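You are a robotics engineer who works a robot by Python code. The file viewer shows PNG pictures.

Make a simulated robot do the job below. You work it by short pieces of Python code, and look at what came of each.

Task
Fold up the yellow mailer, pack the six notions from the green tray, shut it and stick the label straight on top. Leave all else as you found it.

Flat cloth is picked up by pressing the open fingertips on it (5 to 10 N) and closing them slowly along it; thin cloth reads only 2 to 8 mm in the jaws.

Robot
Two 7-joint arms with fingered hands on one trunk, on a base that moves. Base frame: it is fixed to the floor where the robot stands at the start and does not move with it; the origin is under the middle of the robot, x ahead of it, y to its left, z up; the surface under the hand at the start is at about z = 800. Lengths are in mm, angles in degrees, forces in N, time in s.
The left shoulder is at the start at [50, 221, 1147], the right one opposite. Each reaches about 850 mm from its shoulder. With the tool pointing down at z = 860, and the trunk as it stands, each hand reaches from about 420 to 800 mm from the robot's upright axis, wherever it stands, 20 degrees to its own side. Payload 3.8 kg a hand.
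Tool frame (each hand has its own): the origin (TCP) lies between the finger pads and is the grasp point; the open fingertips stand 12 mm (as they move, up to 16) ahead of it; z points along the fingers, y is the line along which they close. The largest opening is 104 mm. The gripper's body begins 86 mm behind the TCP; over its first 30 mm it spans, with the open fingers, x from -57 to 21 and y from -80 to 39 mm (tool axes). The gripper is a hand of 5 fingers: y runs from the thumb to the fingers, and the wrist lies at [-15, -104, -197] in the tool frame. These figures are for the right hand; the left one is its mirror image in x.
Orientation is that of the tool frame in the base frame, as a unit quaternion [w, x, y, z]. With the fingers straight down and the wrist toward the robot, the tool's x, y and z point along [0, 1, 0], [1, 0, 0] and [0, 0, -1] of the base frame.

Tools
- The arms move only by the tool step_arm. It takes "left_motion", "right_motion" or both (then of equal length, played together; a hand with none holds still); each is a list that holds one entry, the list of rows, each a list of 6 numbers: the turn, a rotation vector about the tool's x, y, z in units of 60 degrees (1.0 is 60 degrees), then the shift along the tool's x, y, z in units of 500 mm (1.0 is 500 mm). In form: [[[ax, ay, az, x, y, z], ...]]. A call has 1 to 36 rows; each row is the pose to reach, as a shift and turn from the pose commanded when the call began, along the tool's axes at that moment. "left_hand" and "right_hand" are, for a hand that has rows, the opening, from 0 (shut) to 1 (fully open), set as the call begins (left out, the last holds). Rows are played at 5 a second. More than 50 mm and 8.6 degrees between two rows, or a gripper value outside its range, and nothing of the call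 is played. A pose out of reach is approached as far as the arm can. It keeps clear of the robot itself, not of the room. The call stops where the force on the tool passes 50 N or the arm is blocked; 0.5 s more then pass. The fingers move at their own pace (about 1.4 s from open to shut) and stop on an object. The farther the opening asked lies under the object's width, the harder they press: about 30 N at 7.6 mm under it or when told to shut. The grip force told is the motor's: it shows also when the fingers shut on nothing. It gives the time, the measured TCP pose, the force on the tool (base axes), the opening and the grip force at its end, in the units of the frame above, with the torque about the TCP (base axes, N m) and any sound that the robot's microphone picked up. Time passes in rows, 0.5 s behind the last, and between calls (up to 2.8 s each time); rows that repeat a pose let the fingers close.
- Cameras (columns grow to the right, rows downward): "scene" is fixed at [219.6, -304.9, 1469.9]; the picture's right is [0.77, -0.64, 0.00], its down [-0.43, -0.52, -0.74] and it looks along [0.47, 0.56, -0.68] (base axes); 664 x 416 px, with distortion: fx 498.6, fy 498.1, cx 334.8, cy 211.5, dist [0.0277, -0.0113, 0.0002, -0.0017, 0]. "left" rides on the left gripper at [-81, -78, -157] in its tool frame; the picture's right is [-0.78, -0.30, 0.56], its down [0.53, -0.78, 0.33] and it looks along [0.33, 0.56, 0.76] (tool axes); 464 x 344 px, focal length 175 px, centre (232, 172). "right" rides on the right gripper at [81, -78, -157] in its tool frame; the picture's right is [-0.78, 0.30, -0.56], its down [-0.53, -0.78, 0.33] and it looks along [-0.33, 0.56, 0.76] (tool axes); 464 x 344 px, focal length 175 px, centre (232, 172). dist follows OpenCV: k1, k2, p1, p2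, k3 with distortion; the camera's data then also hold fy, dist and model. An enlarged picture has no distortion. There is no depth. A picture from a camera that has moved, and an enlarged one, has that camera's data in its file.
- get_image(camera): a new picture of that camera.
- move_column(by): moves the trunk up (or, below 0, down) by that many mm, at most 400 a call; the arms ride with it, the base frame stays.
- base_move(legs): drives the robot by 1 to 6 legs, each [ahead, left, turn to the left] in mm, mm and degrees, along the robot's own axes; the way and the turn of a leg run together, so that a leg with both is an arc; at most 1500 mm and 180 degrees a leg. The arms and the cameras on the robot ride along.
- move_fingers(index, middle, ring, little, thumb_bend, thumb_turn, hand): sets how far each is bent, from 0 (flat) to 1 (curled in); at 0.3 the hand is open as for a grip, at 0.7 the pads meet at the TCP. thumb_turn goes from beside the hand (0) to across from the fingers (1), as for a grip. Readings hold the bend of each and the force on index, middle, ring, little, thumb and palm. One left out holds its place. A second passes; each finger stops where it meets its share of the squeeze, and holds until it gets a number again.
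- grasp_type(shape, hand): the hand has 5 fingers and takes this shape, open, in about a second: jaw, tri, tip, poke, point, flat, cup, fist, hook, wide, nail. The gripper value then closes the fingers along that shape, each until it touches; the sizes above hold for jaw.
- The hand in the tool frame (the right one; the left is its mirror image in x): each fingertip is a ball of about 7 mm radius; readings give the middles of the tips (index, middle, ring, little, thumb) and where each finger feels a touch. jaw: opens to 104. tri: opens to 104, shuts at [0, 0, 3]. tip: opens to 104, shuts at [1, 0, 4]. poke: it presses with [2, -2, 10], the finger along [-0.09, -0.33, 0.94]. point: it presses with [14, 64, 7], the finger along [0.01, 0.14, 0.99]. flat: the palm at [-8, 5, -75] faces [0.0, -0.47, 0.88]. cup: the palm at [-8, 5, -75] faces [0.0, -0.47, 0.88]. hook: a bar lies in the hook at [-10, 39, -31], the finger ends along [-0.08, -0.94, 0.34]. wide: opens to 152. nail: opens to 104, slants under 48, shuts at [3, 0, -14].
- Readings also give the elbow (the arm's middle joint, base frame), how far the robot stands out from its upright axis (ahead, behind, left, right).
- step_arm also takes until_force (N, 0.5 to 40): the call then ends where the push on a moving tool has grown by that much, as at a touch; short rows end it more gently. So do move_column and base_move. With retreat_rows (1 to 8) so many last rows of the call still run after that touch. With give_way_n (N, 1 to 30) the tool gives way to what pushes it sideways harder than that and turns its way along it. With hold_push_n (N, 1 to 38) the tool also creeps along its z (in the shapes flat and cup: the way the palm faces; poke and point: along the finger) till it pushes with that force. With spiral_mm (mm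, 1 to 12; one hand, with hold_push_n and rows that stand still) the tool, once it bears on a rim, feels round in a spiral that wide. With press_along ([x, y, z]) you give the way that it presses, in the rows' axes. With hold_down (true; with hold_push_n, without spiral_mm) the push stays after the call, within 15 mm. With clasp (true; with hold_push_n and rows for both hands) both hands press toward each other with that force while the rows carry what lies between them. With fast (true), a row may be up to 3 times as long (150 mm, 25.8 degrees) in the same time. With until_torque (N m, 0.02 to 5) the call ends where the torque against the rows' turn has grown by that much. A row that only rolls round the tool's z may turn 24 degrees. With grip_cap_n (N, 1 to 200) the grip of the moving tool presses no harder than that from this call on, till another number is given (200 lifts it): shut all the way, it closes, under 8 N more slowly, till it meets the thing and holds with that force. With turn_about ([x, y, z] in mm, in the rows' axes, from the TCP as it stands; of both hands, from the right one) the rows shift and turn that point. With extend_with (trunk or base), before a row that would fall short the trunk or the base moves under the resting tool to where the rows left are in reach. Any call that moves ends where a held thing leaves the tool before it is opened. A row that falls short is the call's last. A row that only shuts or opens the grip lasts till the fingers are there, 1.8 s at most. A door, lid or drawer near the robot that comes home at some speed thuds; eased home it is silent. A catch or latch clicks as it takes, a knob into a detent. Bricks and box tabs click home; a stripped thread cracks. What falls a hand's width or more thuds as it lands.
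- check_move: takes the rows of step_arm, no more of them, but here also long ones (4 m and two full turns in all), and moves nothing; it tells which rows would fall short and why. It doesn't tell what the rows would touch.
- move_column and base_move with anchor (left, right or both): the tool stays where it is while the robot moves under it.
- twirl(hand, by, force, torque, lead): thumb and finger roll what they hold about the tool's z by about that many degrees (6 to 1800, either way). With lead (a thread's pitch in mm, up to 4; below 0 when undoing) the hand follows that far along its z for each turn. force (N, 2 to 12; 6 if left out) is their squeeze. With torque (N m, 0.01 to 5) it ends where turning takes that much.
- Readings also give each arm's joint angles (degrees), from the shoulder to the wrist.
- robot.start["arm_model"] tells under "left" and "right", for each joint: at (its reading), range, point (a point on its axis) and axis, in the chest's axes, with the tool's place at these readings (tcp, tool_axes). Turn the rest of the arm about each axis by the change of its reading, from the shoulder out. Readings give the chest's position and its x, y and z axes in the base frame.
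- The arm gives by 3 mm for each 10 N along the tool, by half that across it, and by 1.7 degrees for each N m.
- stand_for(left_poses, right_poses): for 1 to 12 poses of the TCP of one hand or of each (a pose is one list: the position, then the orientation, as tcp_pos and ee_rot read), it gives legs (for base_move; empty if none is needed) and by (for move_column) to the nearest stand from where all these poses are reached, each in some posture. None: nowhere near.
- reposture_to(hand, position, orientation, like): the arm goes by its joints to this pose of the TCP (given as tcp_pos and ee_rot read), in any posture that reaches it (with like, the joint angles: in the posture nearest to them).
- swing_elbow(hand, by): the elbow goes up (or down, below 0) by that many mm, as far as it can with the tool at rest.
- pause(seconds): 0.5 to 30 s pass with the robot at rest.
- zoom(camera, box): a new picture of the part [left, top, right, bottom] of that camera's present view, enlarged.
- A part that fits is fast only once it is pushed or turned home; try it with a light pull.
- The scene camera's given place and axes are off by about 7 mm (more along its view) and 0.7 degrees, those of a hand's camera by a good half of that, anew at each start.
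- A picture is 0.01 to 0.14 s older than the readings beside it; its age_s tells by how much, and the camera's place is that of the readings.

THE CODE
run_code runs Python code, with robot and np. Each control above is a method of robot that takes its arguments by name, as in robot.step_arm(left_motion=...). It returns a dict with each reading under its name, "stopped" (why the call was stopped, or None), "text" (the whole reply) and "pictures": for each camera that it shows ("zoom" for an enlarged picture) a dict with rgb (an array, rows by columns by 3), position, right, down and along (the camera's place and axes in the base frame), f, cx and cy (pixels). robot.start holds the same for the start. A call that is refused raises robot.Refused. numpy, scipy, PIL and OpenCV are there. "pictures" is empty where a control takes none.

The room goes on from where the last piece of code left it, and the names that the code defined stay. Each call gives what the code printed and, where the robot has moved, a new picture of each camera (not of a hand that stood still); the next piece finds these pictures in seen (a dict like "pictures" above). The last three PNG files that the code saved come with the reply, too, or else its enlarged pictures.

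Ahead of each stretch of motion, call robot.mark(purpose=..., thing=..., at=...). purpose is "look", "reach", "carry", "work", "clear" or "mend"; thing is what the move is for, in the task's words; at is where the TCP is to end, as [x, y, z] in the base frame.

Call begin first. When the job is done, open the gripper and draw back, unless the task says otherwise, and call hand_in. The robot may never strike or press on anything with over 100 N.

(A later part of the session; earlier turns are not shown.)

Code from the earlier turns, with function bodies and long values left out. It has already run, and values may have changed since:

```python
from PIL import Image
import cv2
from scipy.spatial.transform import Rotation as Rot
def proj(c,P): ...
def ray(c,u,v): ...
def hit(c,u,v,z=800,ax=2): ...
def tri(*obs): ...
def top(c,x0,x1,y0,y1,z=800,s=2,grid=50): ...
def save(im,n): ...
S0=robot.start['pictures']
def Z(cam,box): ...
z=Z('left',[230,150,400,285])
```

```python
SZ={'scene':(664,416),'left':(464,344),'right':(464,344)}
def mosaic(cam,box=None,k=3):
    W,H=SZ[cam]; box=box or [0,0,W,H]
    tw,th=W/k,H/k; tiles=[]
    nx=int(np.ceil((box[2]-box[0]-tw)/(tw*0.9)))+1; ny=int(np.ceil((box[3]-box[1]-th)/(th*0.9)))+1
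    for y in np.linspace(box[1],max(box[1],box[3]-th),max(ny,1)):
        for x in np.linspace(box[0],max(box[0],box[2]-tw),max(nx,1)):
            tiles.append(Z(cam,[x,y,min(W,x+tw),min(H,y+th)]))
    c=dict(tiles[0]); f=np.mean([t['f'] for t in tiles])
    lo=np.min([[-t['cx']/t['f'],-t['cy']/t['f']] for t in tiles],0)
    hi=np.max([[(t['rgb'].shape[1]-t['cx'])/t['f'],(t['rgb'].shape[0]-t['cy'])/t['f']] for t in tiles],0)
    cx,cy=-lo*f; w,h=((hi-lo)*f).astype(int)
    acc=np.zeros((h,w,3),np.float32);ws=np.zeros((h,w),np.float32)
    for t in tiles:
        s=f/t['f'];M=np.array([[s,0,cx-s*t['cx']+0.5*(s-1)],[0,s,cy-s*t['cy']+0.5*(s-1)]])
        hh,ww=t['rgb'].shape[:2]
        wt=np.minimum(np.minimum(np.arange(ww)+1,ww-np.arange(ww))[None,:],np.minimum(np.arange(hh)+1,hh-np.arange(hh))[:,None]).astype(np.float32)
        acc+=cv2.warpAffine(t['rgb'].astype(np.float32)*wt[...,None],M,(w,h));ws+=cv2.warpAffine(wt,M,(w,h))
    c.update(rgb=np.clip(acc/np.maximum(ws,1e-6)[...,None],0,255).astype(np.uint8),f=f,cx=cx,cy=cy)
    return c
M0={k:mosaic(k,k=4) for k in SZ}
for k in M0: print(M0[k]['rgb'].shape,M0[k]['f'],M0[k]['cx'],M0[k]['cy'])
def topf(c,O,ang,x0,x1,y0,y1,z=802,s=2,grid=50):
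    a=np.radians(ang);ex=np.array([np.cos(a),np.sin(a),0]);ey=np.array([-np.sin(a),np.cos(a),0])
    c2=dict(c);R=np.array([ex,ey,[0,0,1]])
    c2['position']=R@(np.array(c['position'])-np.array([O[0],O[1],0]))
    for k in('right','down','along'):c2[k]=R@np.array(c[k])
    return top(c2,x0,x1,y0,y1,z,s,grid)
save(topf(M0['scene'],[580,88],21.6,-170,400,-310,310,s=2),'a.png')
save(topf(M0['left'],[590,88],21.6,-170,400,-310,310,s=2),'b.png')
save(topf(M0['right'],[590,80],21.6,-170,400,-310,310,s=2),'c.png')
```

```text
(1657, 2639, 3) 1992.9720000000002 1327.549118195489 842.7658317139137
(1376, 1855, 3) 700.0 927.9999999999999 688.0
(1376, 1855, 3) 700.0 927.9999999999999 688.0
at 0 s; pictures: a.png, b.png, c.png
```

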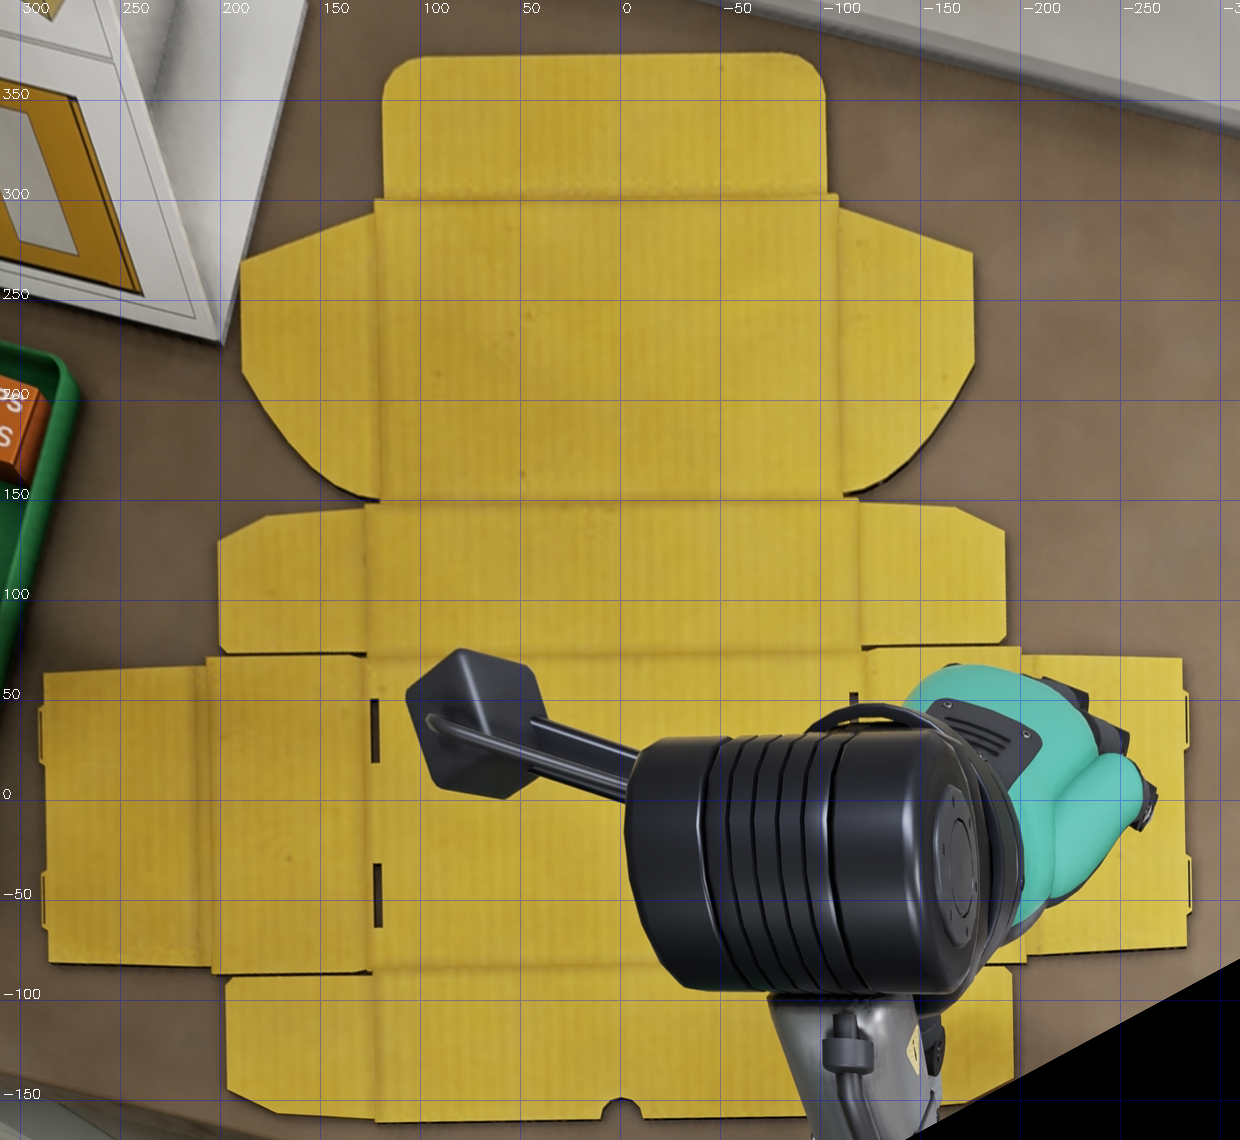

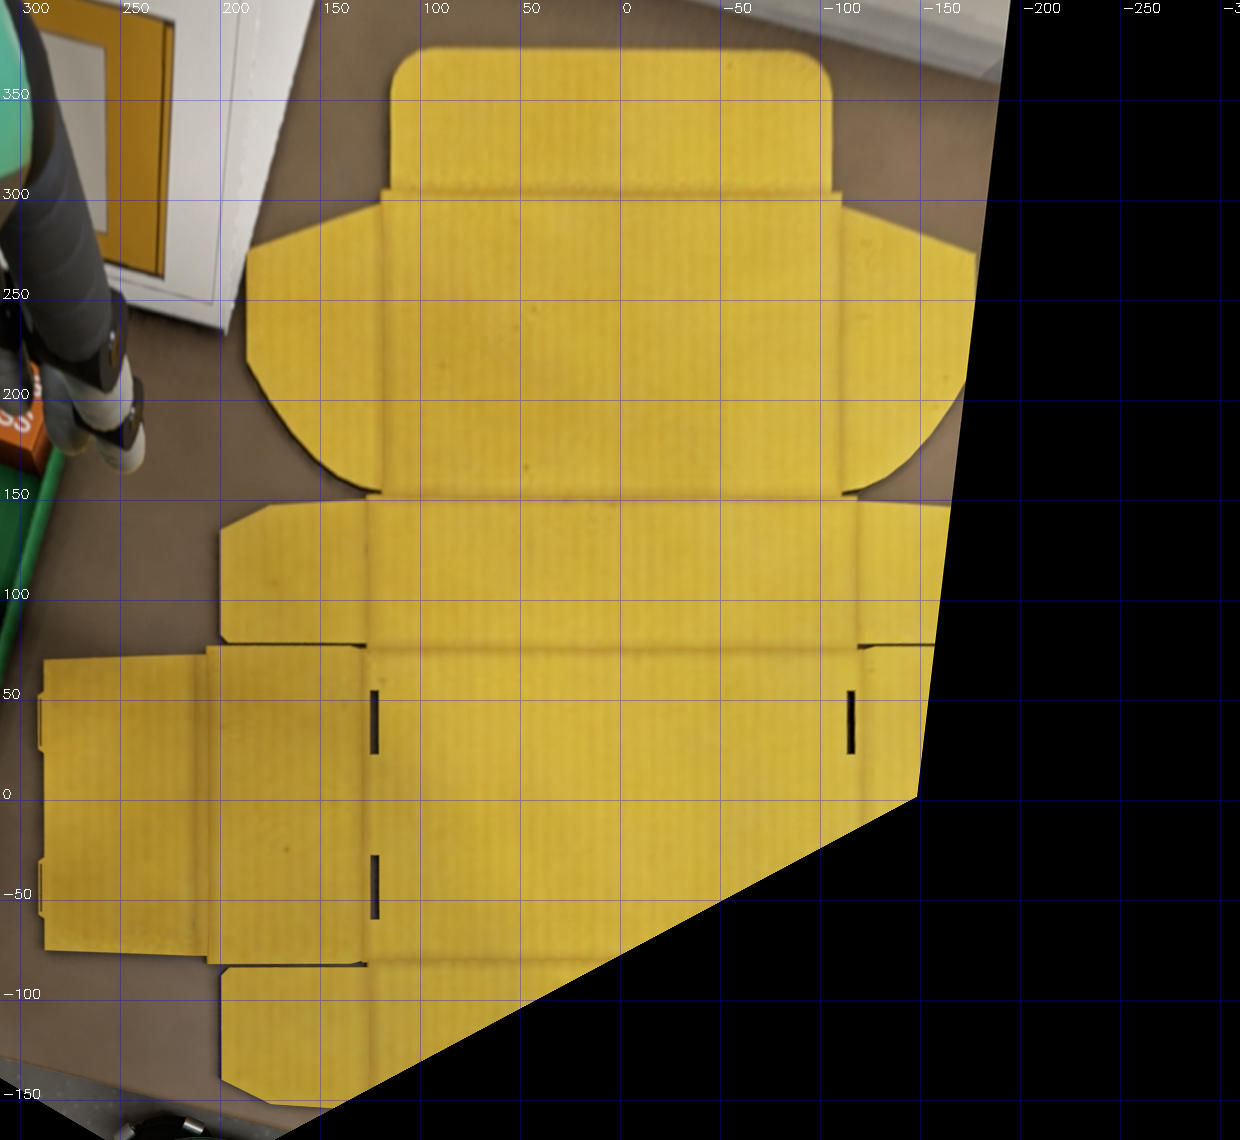

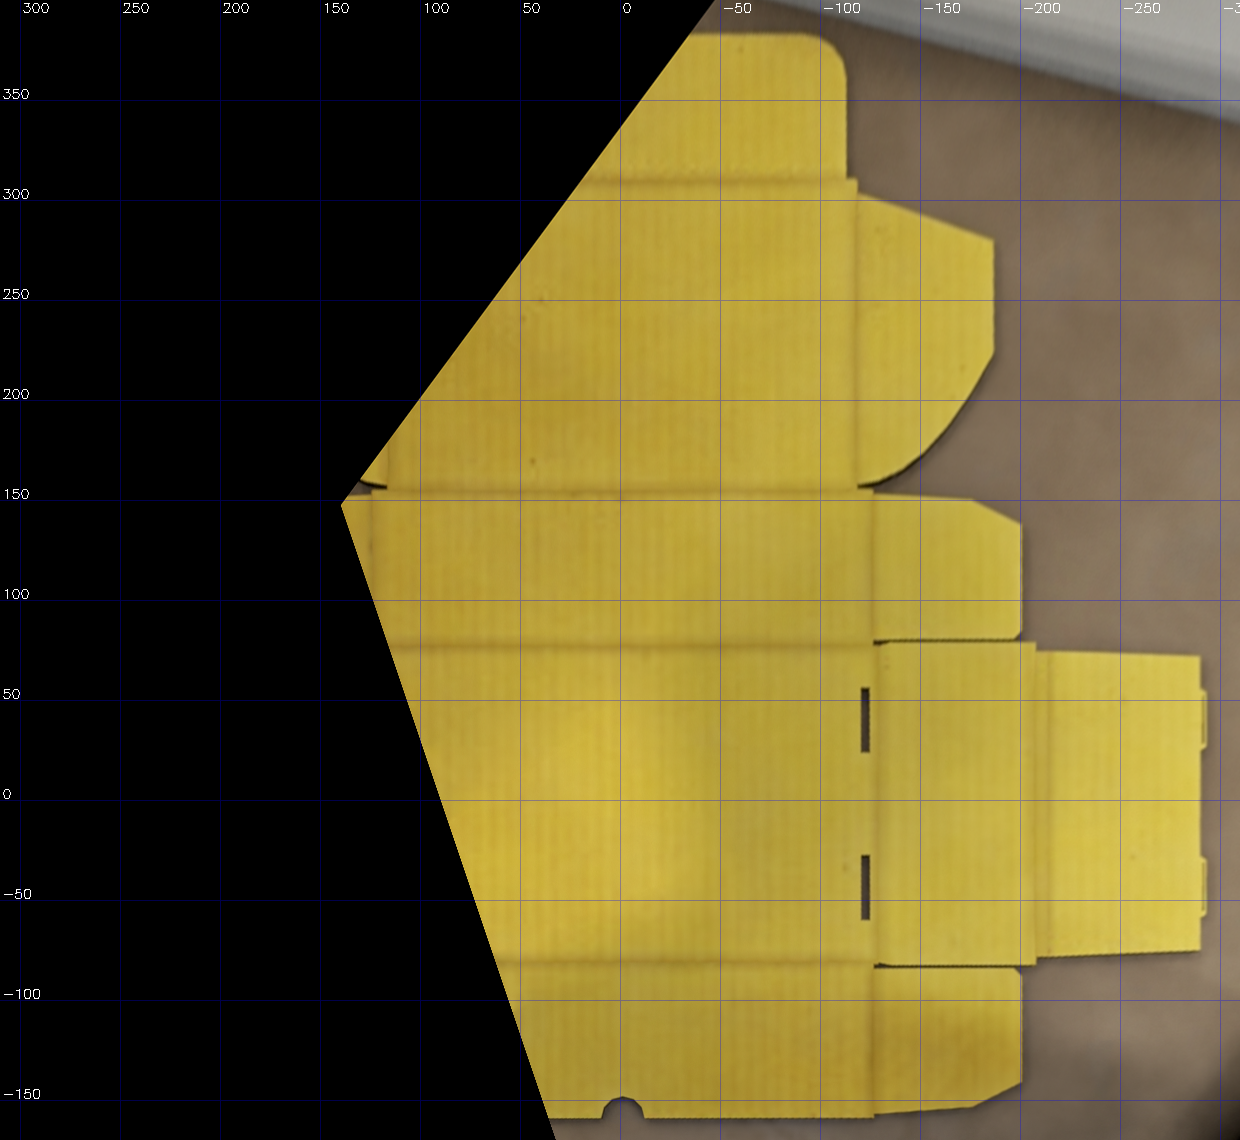

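```python
def up(z,k=2): return cv2.resize(z['rgb'],None,fx=k,fy=k,interpolation=cv2.INTER_CUBIC)
zL=Z('scene',[130,105,290,215]); save(up(zL),'a.png')
z=Z('right',[195,125,315,280]); save(up(z),'b.png')
z=Z('left',[140,130,280,285]); save(up(z),'c.png')
```

```text
at 0 s; pictures: a.png, b.png, c.png
```

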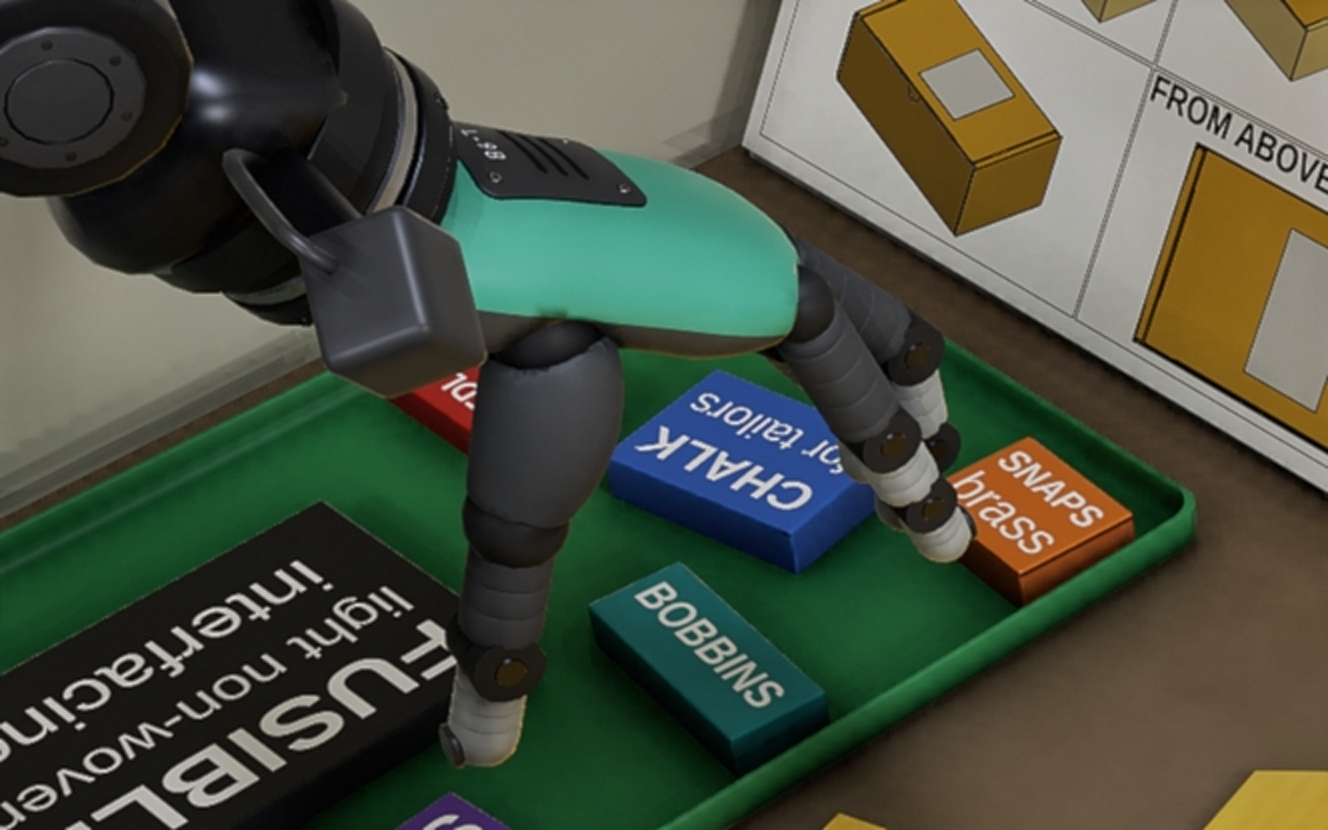

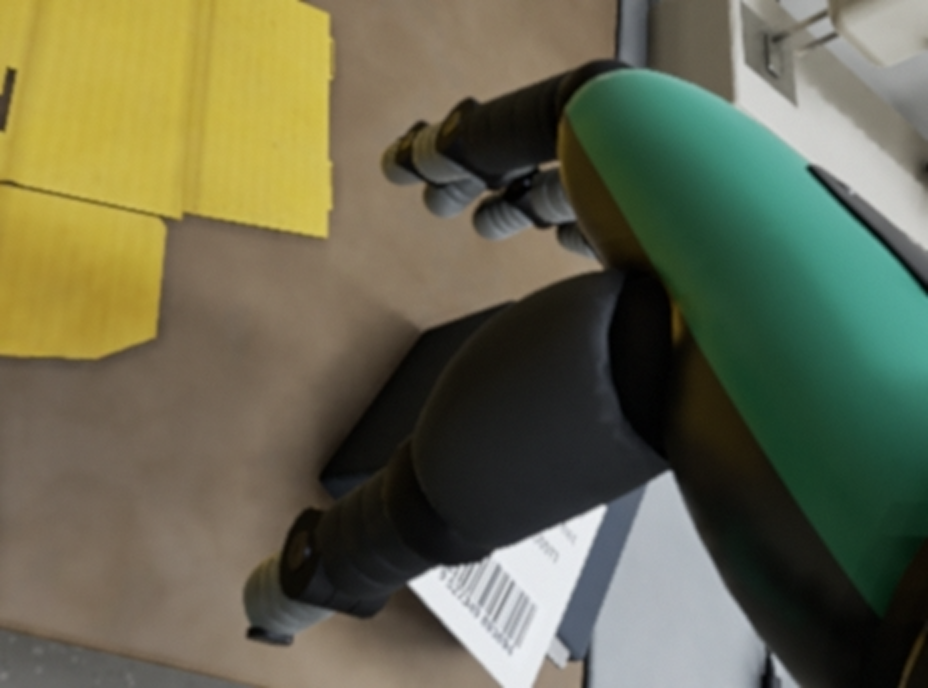

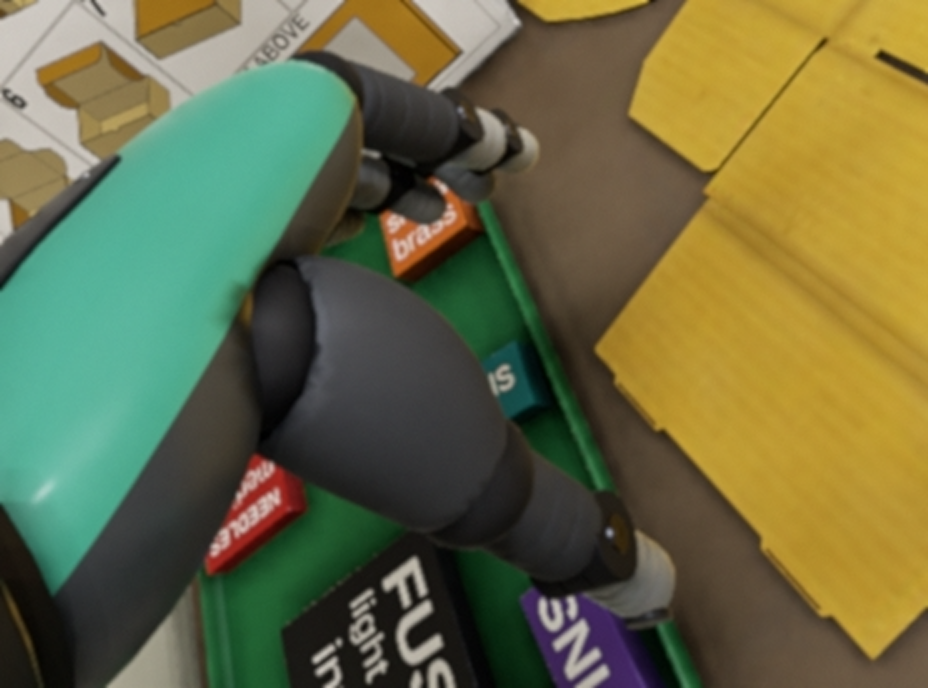

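```python
from scipy.optimize import least_squares
def Rq(q): return Rot.from_quat([q[1],q[2],q[3],q[0]]).as_matrix()
def qR(R): q=Rot.from_matrix(R).as_quat(); return [float(q[3]),float(q[0]),float(q[1]),float(q[2])]
def Rz(a): return Rot.from_euler('z',a,degrees=True).as_matrix()
def back(cam,O,col,row):
    p=Rz(21.6)@np.array([400-row/2,310-col/2,802])+np.array([O[0],O[1],0]); return proj(M0[cam],p)
# name:(x,|y|) initial
mod={'sb1':(56,119),'sb0':(24,119),'sf1':(-24,119),'sf0':(-56,119),'ib':(72,284),'if':(-72,284),'ob':(79,203),'of':(-79,203),'eb1':(137,196),'eb0':(150,172),'ef1':(-137,196),'ef0':(-150,172),'w1':(277,183),'w0':(222,183),'lid':(306,115),'fw':(-155,123),'n':(-155,10)}
obs={'scene':([580,88],[('sb1',1,375,699),('sb0',1,376,762),('sf1',1,377.5,864),('sf0',1,378.5,927),('sb1',-1,854,692),('ib',1,44,673),('if',1,49,962),('ob',1,207,658),('of',1,212,973),('eb1',1,218,541),('eb0',1,266,516),('ef1',1,227,1089),('ef0',1,277,1113),('w1',1,241,262),('w0',1,242,371),('w1',-1,973,253),('w0',-1,975,362),('lid',1,375,199),('lid',-1,838,194),('eb0',-1,955,507),('eb1',-1,1005,531),('ob',-1,1021,646),('of',-1,1026,963),('ib',-1,1182,659),('if',-1,1187,947),('fw',1,376,1122),('n',1,602,1118),('n',-1,643,1118)]),
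'left':([590,88],[('sb1',1,374.5,690),('sb0',1,374.5,754),('sf1',1,375,855),('sf0',1,375,919),('sb1',-1,851,691),('sb0',-1,851,754),('ib',1,44,660),('if',1,45,950),('ob',1,207,646),('of',1,207,964),('eb1',1,221,530),('eb0',1,270,505),('ef1',1,221,1079),('ef0',1,271,1104),('w1',1,247,250),('w0',1,247,361),('w1',-1,975,254),('lid',1,381,190),('lid',-1,842,192)]),
'right':([590,80],[('sb1',-1,865,688),('sb0',-1,865,752),('sf1',-1,865.5,855),('sf0',-1,865.5,920),('w1',-1,994,240),('w0',-1,994,352),('lid',-1,857,179),('eb0',-1,972,500),('eb1',-1,1022,524),('ob',-1,1036,642),('of',-1,1036,965),('ib',-1,1200,656),('if',-1,1200,950),('ef1',-1,1022,1081),('ef0',-1,972,1107),('n',1,602,1118),('n',-1,645,1118),('fw',-1,875,1118)])}
def adj(c,e):
    c=dict(c);B=np.array([c['right'],c['down'],c['along']]).T
    c['position']=np.array(c['position'])+B@e[:3]
    B2=B@Rot.from_rotvec(np.radians(e[3:])).as_matrix()
    c['right'],c['down'],c['along']=B2.T;return c
names=list(mod); cams=['scene','left','right']
OB=[(cam,n,s,back(cam,obs[cam][0],u,v)) for cam in cams for n,s,u,v in obs[cam][1]]
st=robot.start
def tipw(r,h,i): return np.array(r[h+'_tcp_pos'])+Rq(r[h+'_ee_rot'])@np.array(r[h+'_fingertips'][i])
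for cam in cams:
    for h in ('left','right'):
        print(cam,h,[np.round(proj(M0[cam],tipw(st,h,i))).tolist() for i in range(5)])
def drawtips(c,r,hs=('left','right')):
    im=c['rgb'].copy()
    for h in hs:
        for i in range(5):
            p=tipw(r,h,i);uv=proj(c,p)
            if np.all(np.isfinite(uv)):
                rad=c['f']*7/((p-c['position'])@c['along']);cv2.circle(im,(int(uv[0]*16),int(uv[1]*16)),int(rad*16),(255,0,0),1,cv2.LINE_AA,4)
    return im
def res(x,extra=[]):
    E={c:x[6*i:6*i+6] for i,c in enumerate(cams)};bx,by,ba,bz=x[18:22];m=dict(zip(names,x[22:].reshape(-1,2)))
    C={c:adj(M0[c],E[c]) for c in cams};r=[]
    for cam,n,s,uv in OB:
        p=Rz(ba)@np.array([m[n][0],s*m[n][1],0])+[bx,by,bz]
        r+=list((proj(C[cam],p)-uv)/1.2)
    for cam,p,uv,sg in extra: r+=list((proj(C[cam],p)-uv)/sg)
    r+=list(E['scene']/[4,4,7,.45,.45,.45])+list(E['left']/[2.5,2.5,4,.28,.28,.28])+list(E['right']/[2.5,2.5,4,.28,.28,.28])
    r+=[(bz-802)/8]+[(m[a][0]+m[b][0])/0.2 for a,b in(('sb1','sf0'),('sb0','sf1'),('ib','if'),('ob','of'))]
    return np.array(r)
x0=np.r_[np.zeros(18),585,88,21.6,802,np.array([mod[n] for n in names]).ravel()]
sol=least_squares(res,x0);x=sol.x
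print(np.round(x[:18].reshape(3,6),2),np.round(x[18:22],2),sol.cost);print({n:np.round(v,1).tolist() for n,v in zip(names,x[22:].reshape(-1,2))})
print(np.round(np.sqrt(np.diag(np.linalg.inv(sol.jac.T@sol.jac)))[18:22],2))
a=drawtips(M0['scene'],st)[550:900,650:1100];b=drawtips(M0['left'],st)[560:1100,780:1080];c=drawtips(M0['right'],st)[560:1100,780:1080]
save(cv2.resize(a,None,fx=2,fy=2),'a.png');save(cv2.resize(np.hstack([b,c]),None,fx=2,fy=2),'b.png')
```

```text
scene left [[1008.0, 683.0], [989.0, 665.0], [968.0, 640.0], [941.0, 594.0], [762.0, 786.0]]
scene right [[1873.0, 1351.0], [1924.0, 1391.0], [1979.0, 1423.0], [2031.0, 1427.0], [1605.0, 1613.0]]
left left [[891.0, 648.0], [851.0, 675.0], [806.0, 697.0], [734.0, 709.0], [1006.0, 1047.0]]
left right [[14230.0, -10251.0], [21379.0, -16049.0], [60467.0, -48420.0], [nan, nan], [nan, nan]]
right left [[-1597.0, -1020.0], [-1814.0, -1173.0], [-2130.0, -1412.0], [-2982.0, -2099.0], [-6661.0, -2416.0]]
right right [[953.0, 650.0], [995.0, 679.0], [1041.0, 700.0], [1113.0, 712.0], [837.0, 1046.0]]
[[  2.23  -5.15 -10.71  -0.1    0.81   0.32]
 [  2.67  -0.45  -3.01   0.13   0.08  -0.24]
 [ -3.14  -1.24   0.8    0.    -0.19  -0.04]] [588.91  82.62  21.79 798.01] 13.78856004015038
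{'sb1': [58.3, 122.1], 'sb0': [25.9, 122.0], 'sf1': [-25.8, 122.1], 'sf0': [-58.3, 122.1], 'ib': [73.7, 290.1], 'if': [-73.8, 290.0], 'ob': [80.9, 207.6], 'of': [-80.9, 207.5], 'eb1': [140.0, 200.5], 'eb0': [152.5, 175.5], 'ef1': [-139.5, 200.7], 'ef0': [-152.3, 175.3], 'w1': [282.5, 186.7], 'w0': [226.5, 186.8], 'lid': [313.7, 118.1], 'fw': [-157.6, 126.0], 'n': [-157.5, 10.7]}
[2.81 1.92 0.17 3.69]
at 0 s; pictures: a.png, b.png
```

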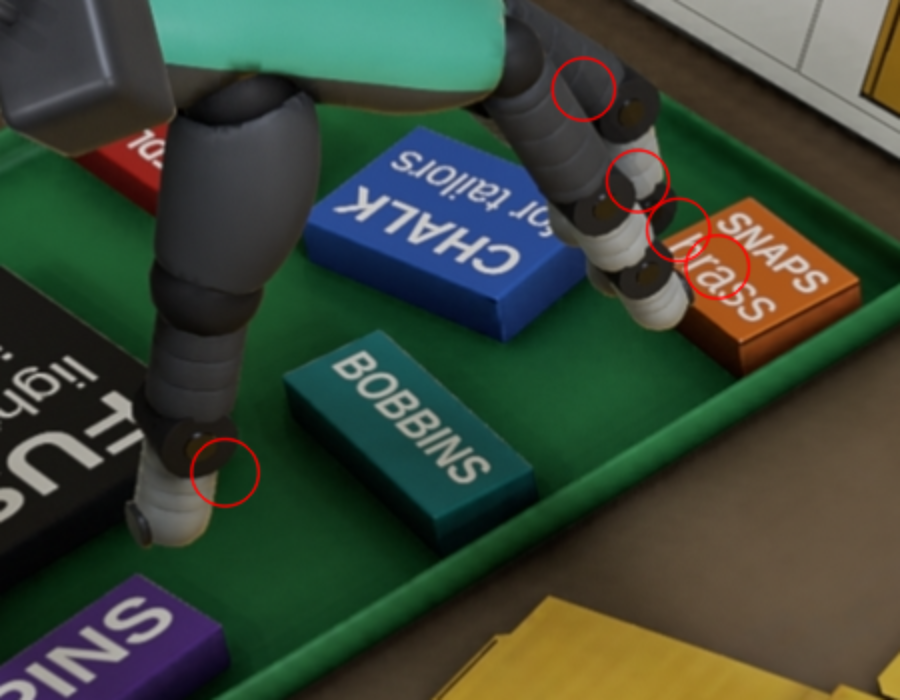

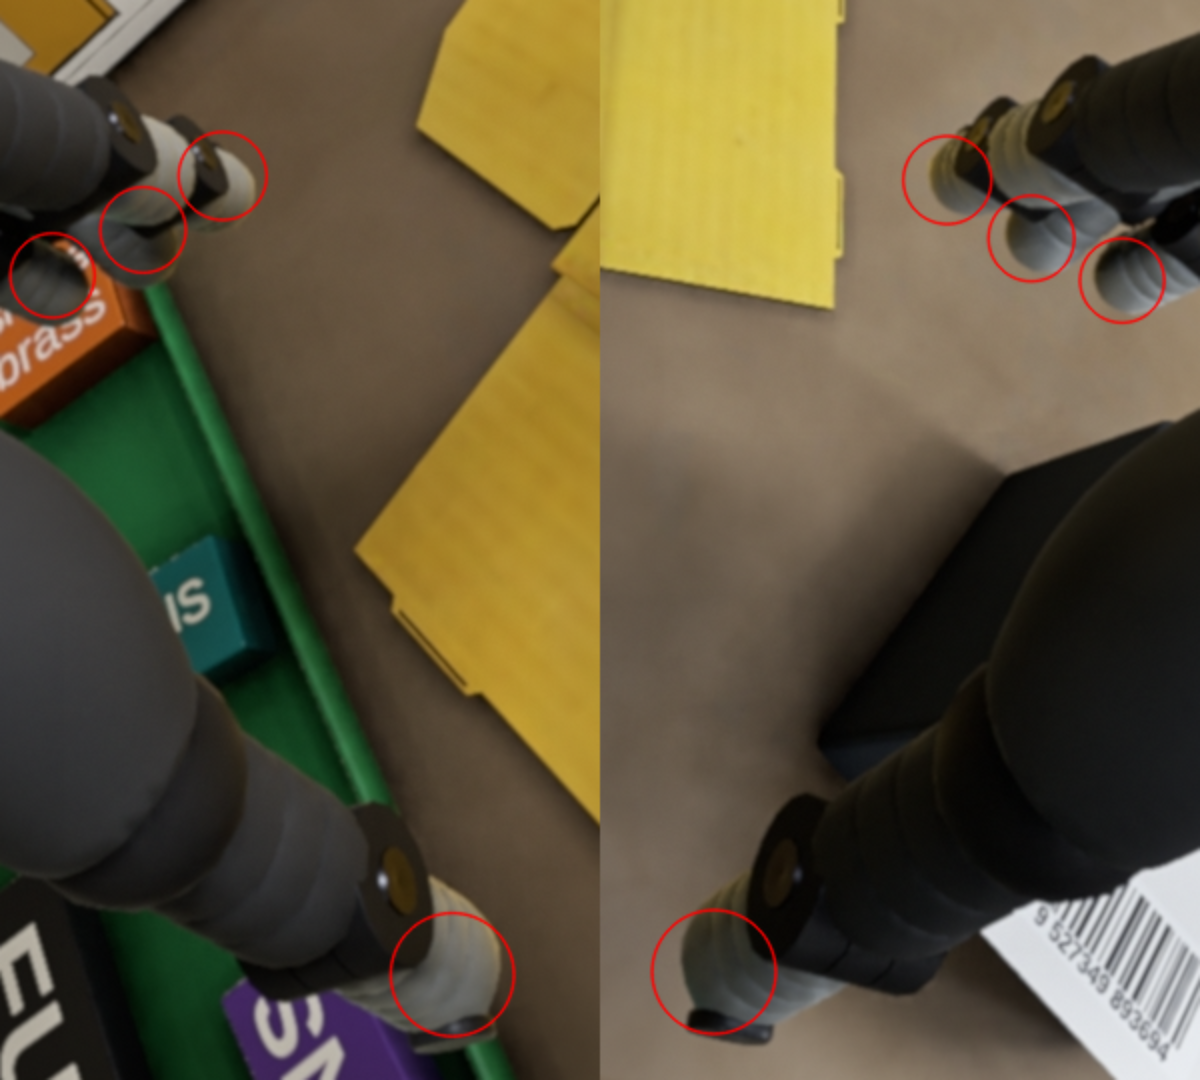

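```python
extra=[('scene',tipw(st,'left',0),np.array([978.5,699]),2.5),('scene',tipw(st,'left',4),np.array([738,807.5]),2.5)]
for i,uv in zip((0,1,2,4),[(889,657.5),(850,684),(807.5,705),(1002.5,1049)]): extra.append(('left',tipw(st,'left',i),np.array(uv),3))
for i,uv in zip((0,1,2,4),[(964,647.5),(1001.5,677.5),(1045,700),(847.5,1045)]): extra.append(('right',tipw(st,'right',i),np.array(uv),3))
sol=least_squares(res,x,args=(extra,));x=sol.x
print(np.round(x[:18].reshape(3,6),2),np.round(x[18:22],2),sol.cost);print({n:np.round(v,1).tolist() for n,v in zip(names,x[22:].reshape(-1,2))})
print(np.round(np.sqrt(np.diag(np.linalg.inv(sol.jac.T@sol.jac)))[18:22],2))
ERR={c:x[6*i:6*i+6].copy() for i,c in enumerate(cams)}
C0={c:adj(M0[c],ERR[c]) for c in cams}
save(top(C0['scene'],280,1050,-300,700,z=800,s=1.4),'a.png')
save(M0['right']['rgb'][300:1376,700:1855],'b.png')
save(cv2.resize(M0['scene']['rgb'],None,fx=0.55,fy=0.55,interpolation=cv2.INTER_AREA),'c.png')
```

```text
[[-3.500e-01 -6.620e+00 -1.506e+01 -7.000e-02  1.020e+00  4.800e-01]
 [ 1.500e-01 -1.530e+00 -4.800e+00  2.300e-01  1.400e-01 -1.000e-02]
 [-1.820e+00 -6.500e-01 -1.830e+00 -6.000e-02 -1.200e-01  2.300e-01]] [589.23  82.39  21.52 799.81] 22.532944494759402
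{'sb1': [58.5, 122.5], 'sb0': [26.0, 122.4], 'sf1': [-25.9, 122.5], 'sf0': [-58.5, 122.5], 'ib': [74.1, 291.2], 'if': [-74.1, 291.0], 'ob': [81.2, 208.3], 'of': [-81.3, 208.2], 'eb1': [140.6, 201.3], 'eb0': [153.1, 176.2], 'ef1': [-140.1, 201.3], 'ef0': [-153.0, 175.9], 'w1': [283.7, 187.4], 'w0': [227.5, 187.5], 'lid': [315.1, 118.6], 'fw': [-158.3, 126.4], 'n': [-158.1, 10.7]}
[1.02 0.45 0.09 1.63]
at 0 s; pictures: a.png, b.png, c.png
```

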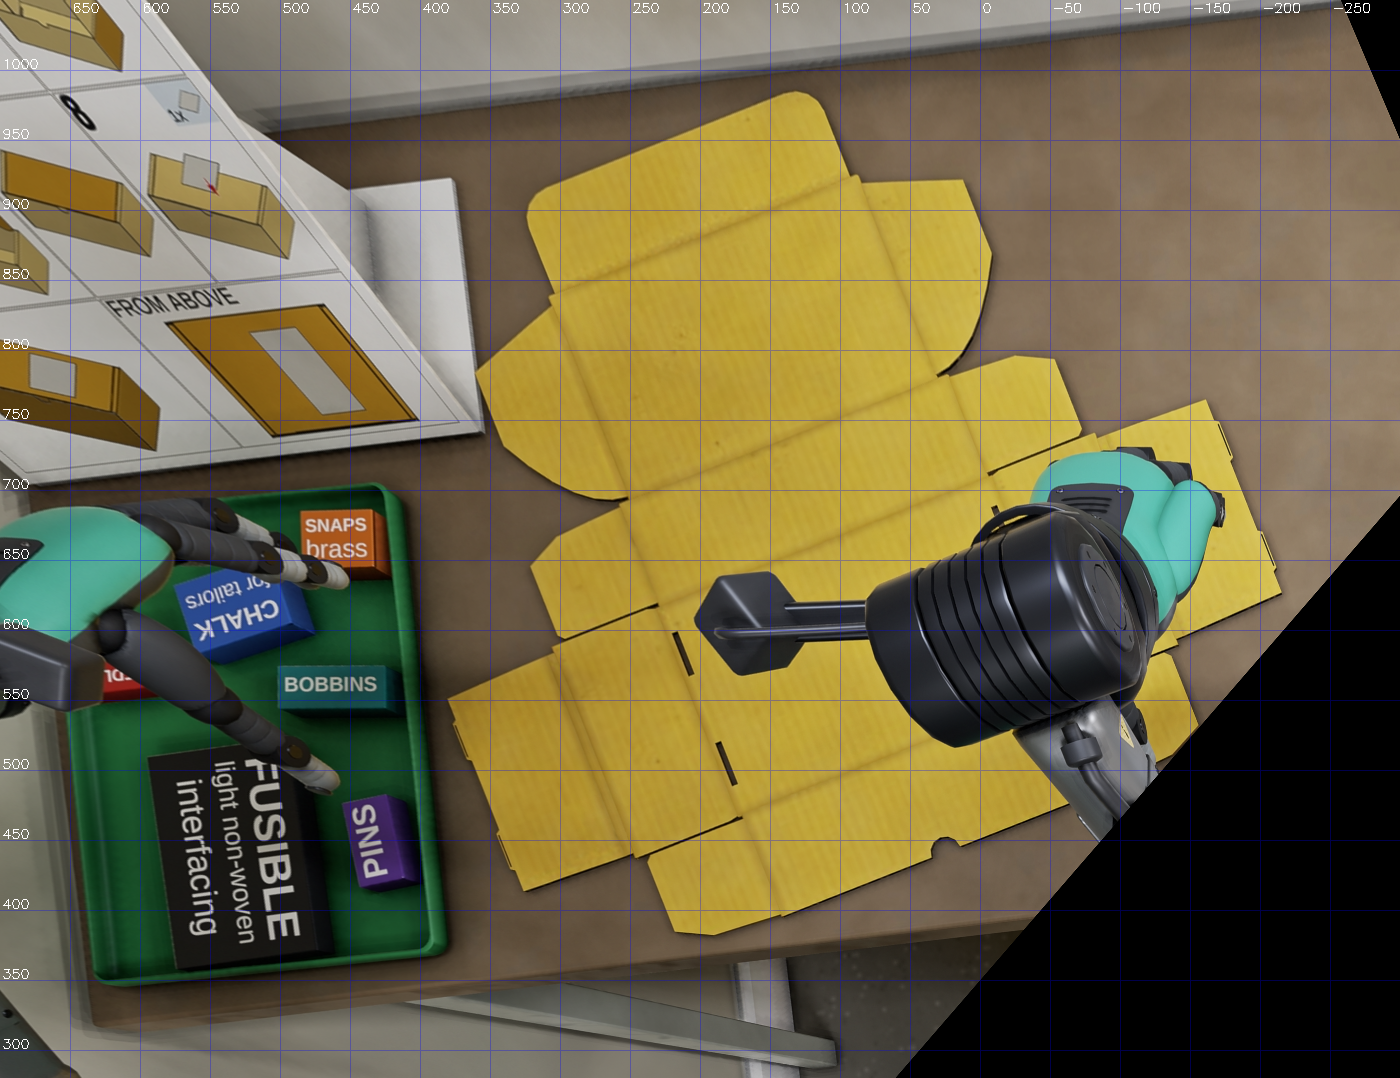

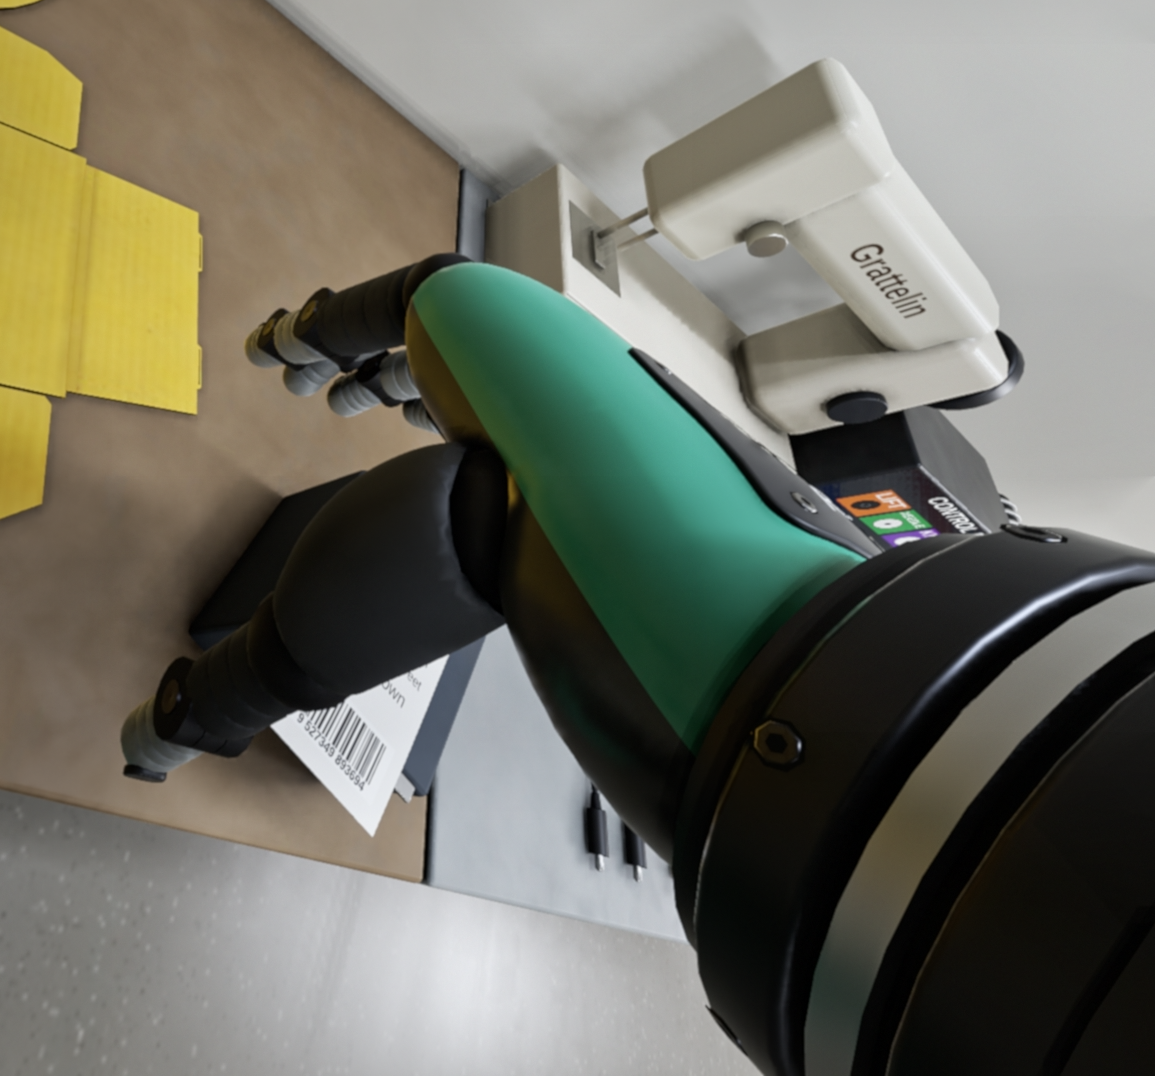

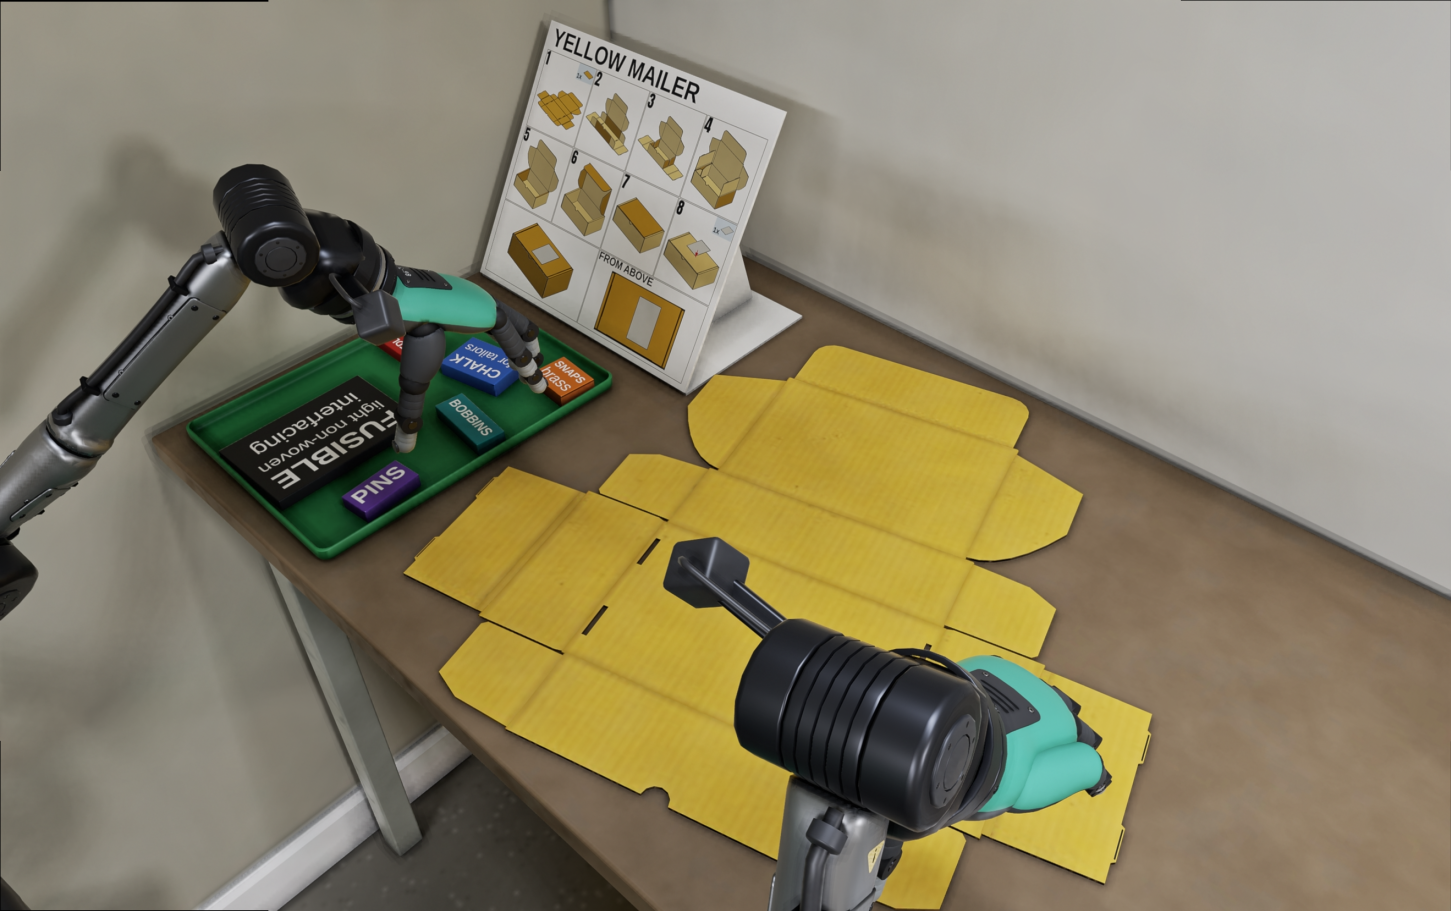

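```python
def ZC(cam,box): return adj(Z(cam,box),ERR[cam])
a=ZC('scene',[165,180,215,215]); b=ZC('left',[230,240,275,280]); c=ZC('right',[195,245,240,285]); d=ZC('scene',[220,150,270,185])
save(np.vstack([a['rgb'],d['rgb']]),'a.png');save(np.hstack([b['rgb'],c['rgb']]),'b.png')
zl=adj(zL,ERR['scene']); zc=ZC('left',[140,130,280,285])
def tool(r,h,p): return Rq(r[h+'_ee_rot']).T@(np.array(p)-r[h+'_tcp_pos'])
for n,s,l in [('pip',(893,447),(467,122)),('dip',(928,512),(508,138)),('thumb ip',(510,672),(615,540)),('mcp',(805,305),(320,85)),('tmcp',(517,530),(475,485)),('tcmc',(550,345),(285,350))]:
    p,e=tri((zl,s[0]/2,s[1]/2),(zc,l[0]/2,l[1]/2));print(n,np.round(tool(st,'left',p),1),e)
AM=robot.start['arm_model']
def fk(h,q,chest=None):
    m=AM[h];R=np.eye(3);t=np.zeros(3);pts=[];axs=[]
    for i in range(7):
        p=np.array(m['point'][i]);a=np.array(m['axis'][i]);a=a/np.linalg.norm(a)
        pts.append(R@p+t);axs.append(R@a)
        Ri=Rot.from_rotvec(a*np.radians(q[i]-m['at'][i])).as_matrix()
        t=R@(p-Ri@p)+t;R=R@Ri
    P=R@np.array(m['tcp'])+t;T=R@np.array(m['tool_axes']).T
    pts=np.array(pts);axs=np.array(axs)
    if chest is not None:
        cp,cR=chest;P=cR@P+cp;T=cR@T;pts=pts@cR.T+cp;axs=axs@cR.T
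    return P,T,pts,axs
def chest(r): return np.array(r['chest position']),np.array(r['chest axes']).T
for h in('left','right'):
    P,T,pts,_=fk(h,st[h+'_joint angles'],chest(st));print(np.round(P,1),np.round(T,2).tolist(),np.round(pts).tolist())
```

```text
pip [-11.3  46.7 -31.2] [0.3, 0.3]
dip [-9.2 54.6 -7.8] [0.2, 0.2]
thumb ip [ -6.4 -52.3 -15.5] [0.4, 0.4]
mcp [-10.3  31.3 -78. ] [0.4, 0.4]
tmcp [  2.1 -39.5 -43.6] [0.1, 0.1]
tcmc [ -8.3 -27.2 -92.4] [0.4, 0.4]
[503.2 326.6 928.4] [[-0.0, 1.0, -0.0], [1.0, 0.0, -0.0], [-0.0, -0.0, -1.0]] [[52.0, 152.0, 1146.0], [52.0, 221.0, 1146.0], [69.0, 276.0, 1080.0], [138.0, 406.0, 936.0], [234.0, 397.0, 986.0], [399.0, 342.0, 1126.0], [432.0, 342.0, 1082.0]]
[ 491.5 -164.8  979. ] [[0.0, 1.0, -0.0], [1.0, -0.0, 0.0], [0.0, -0.0, -1.0]] [[52.0, -152.0, 1146.0], [52.0, -221.0, 1146.0], [94.0, -237.0, 1071.0], [218.0, -268.0, 908.0], [290.0, -240.0, 985.0], [388.0, -180.0, 1177.0], [421.0, -180.0, 1132.0]]
at 0 s; pictures: a.png, b.png
```

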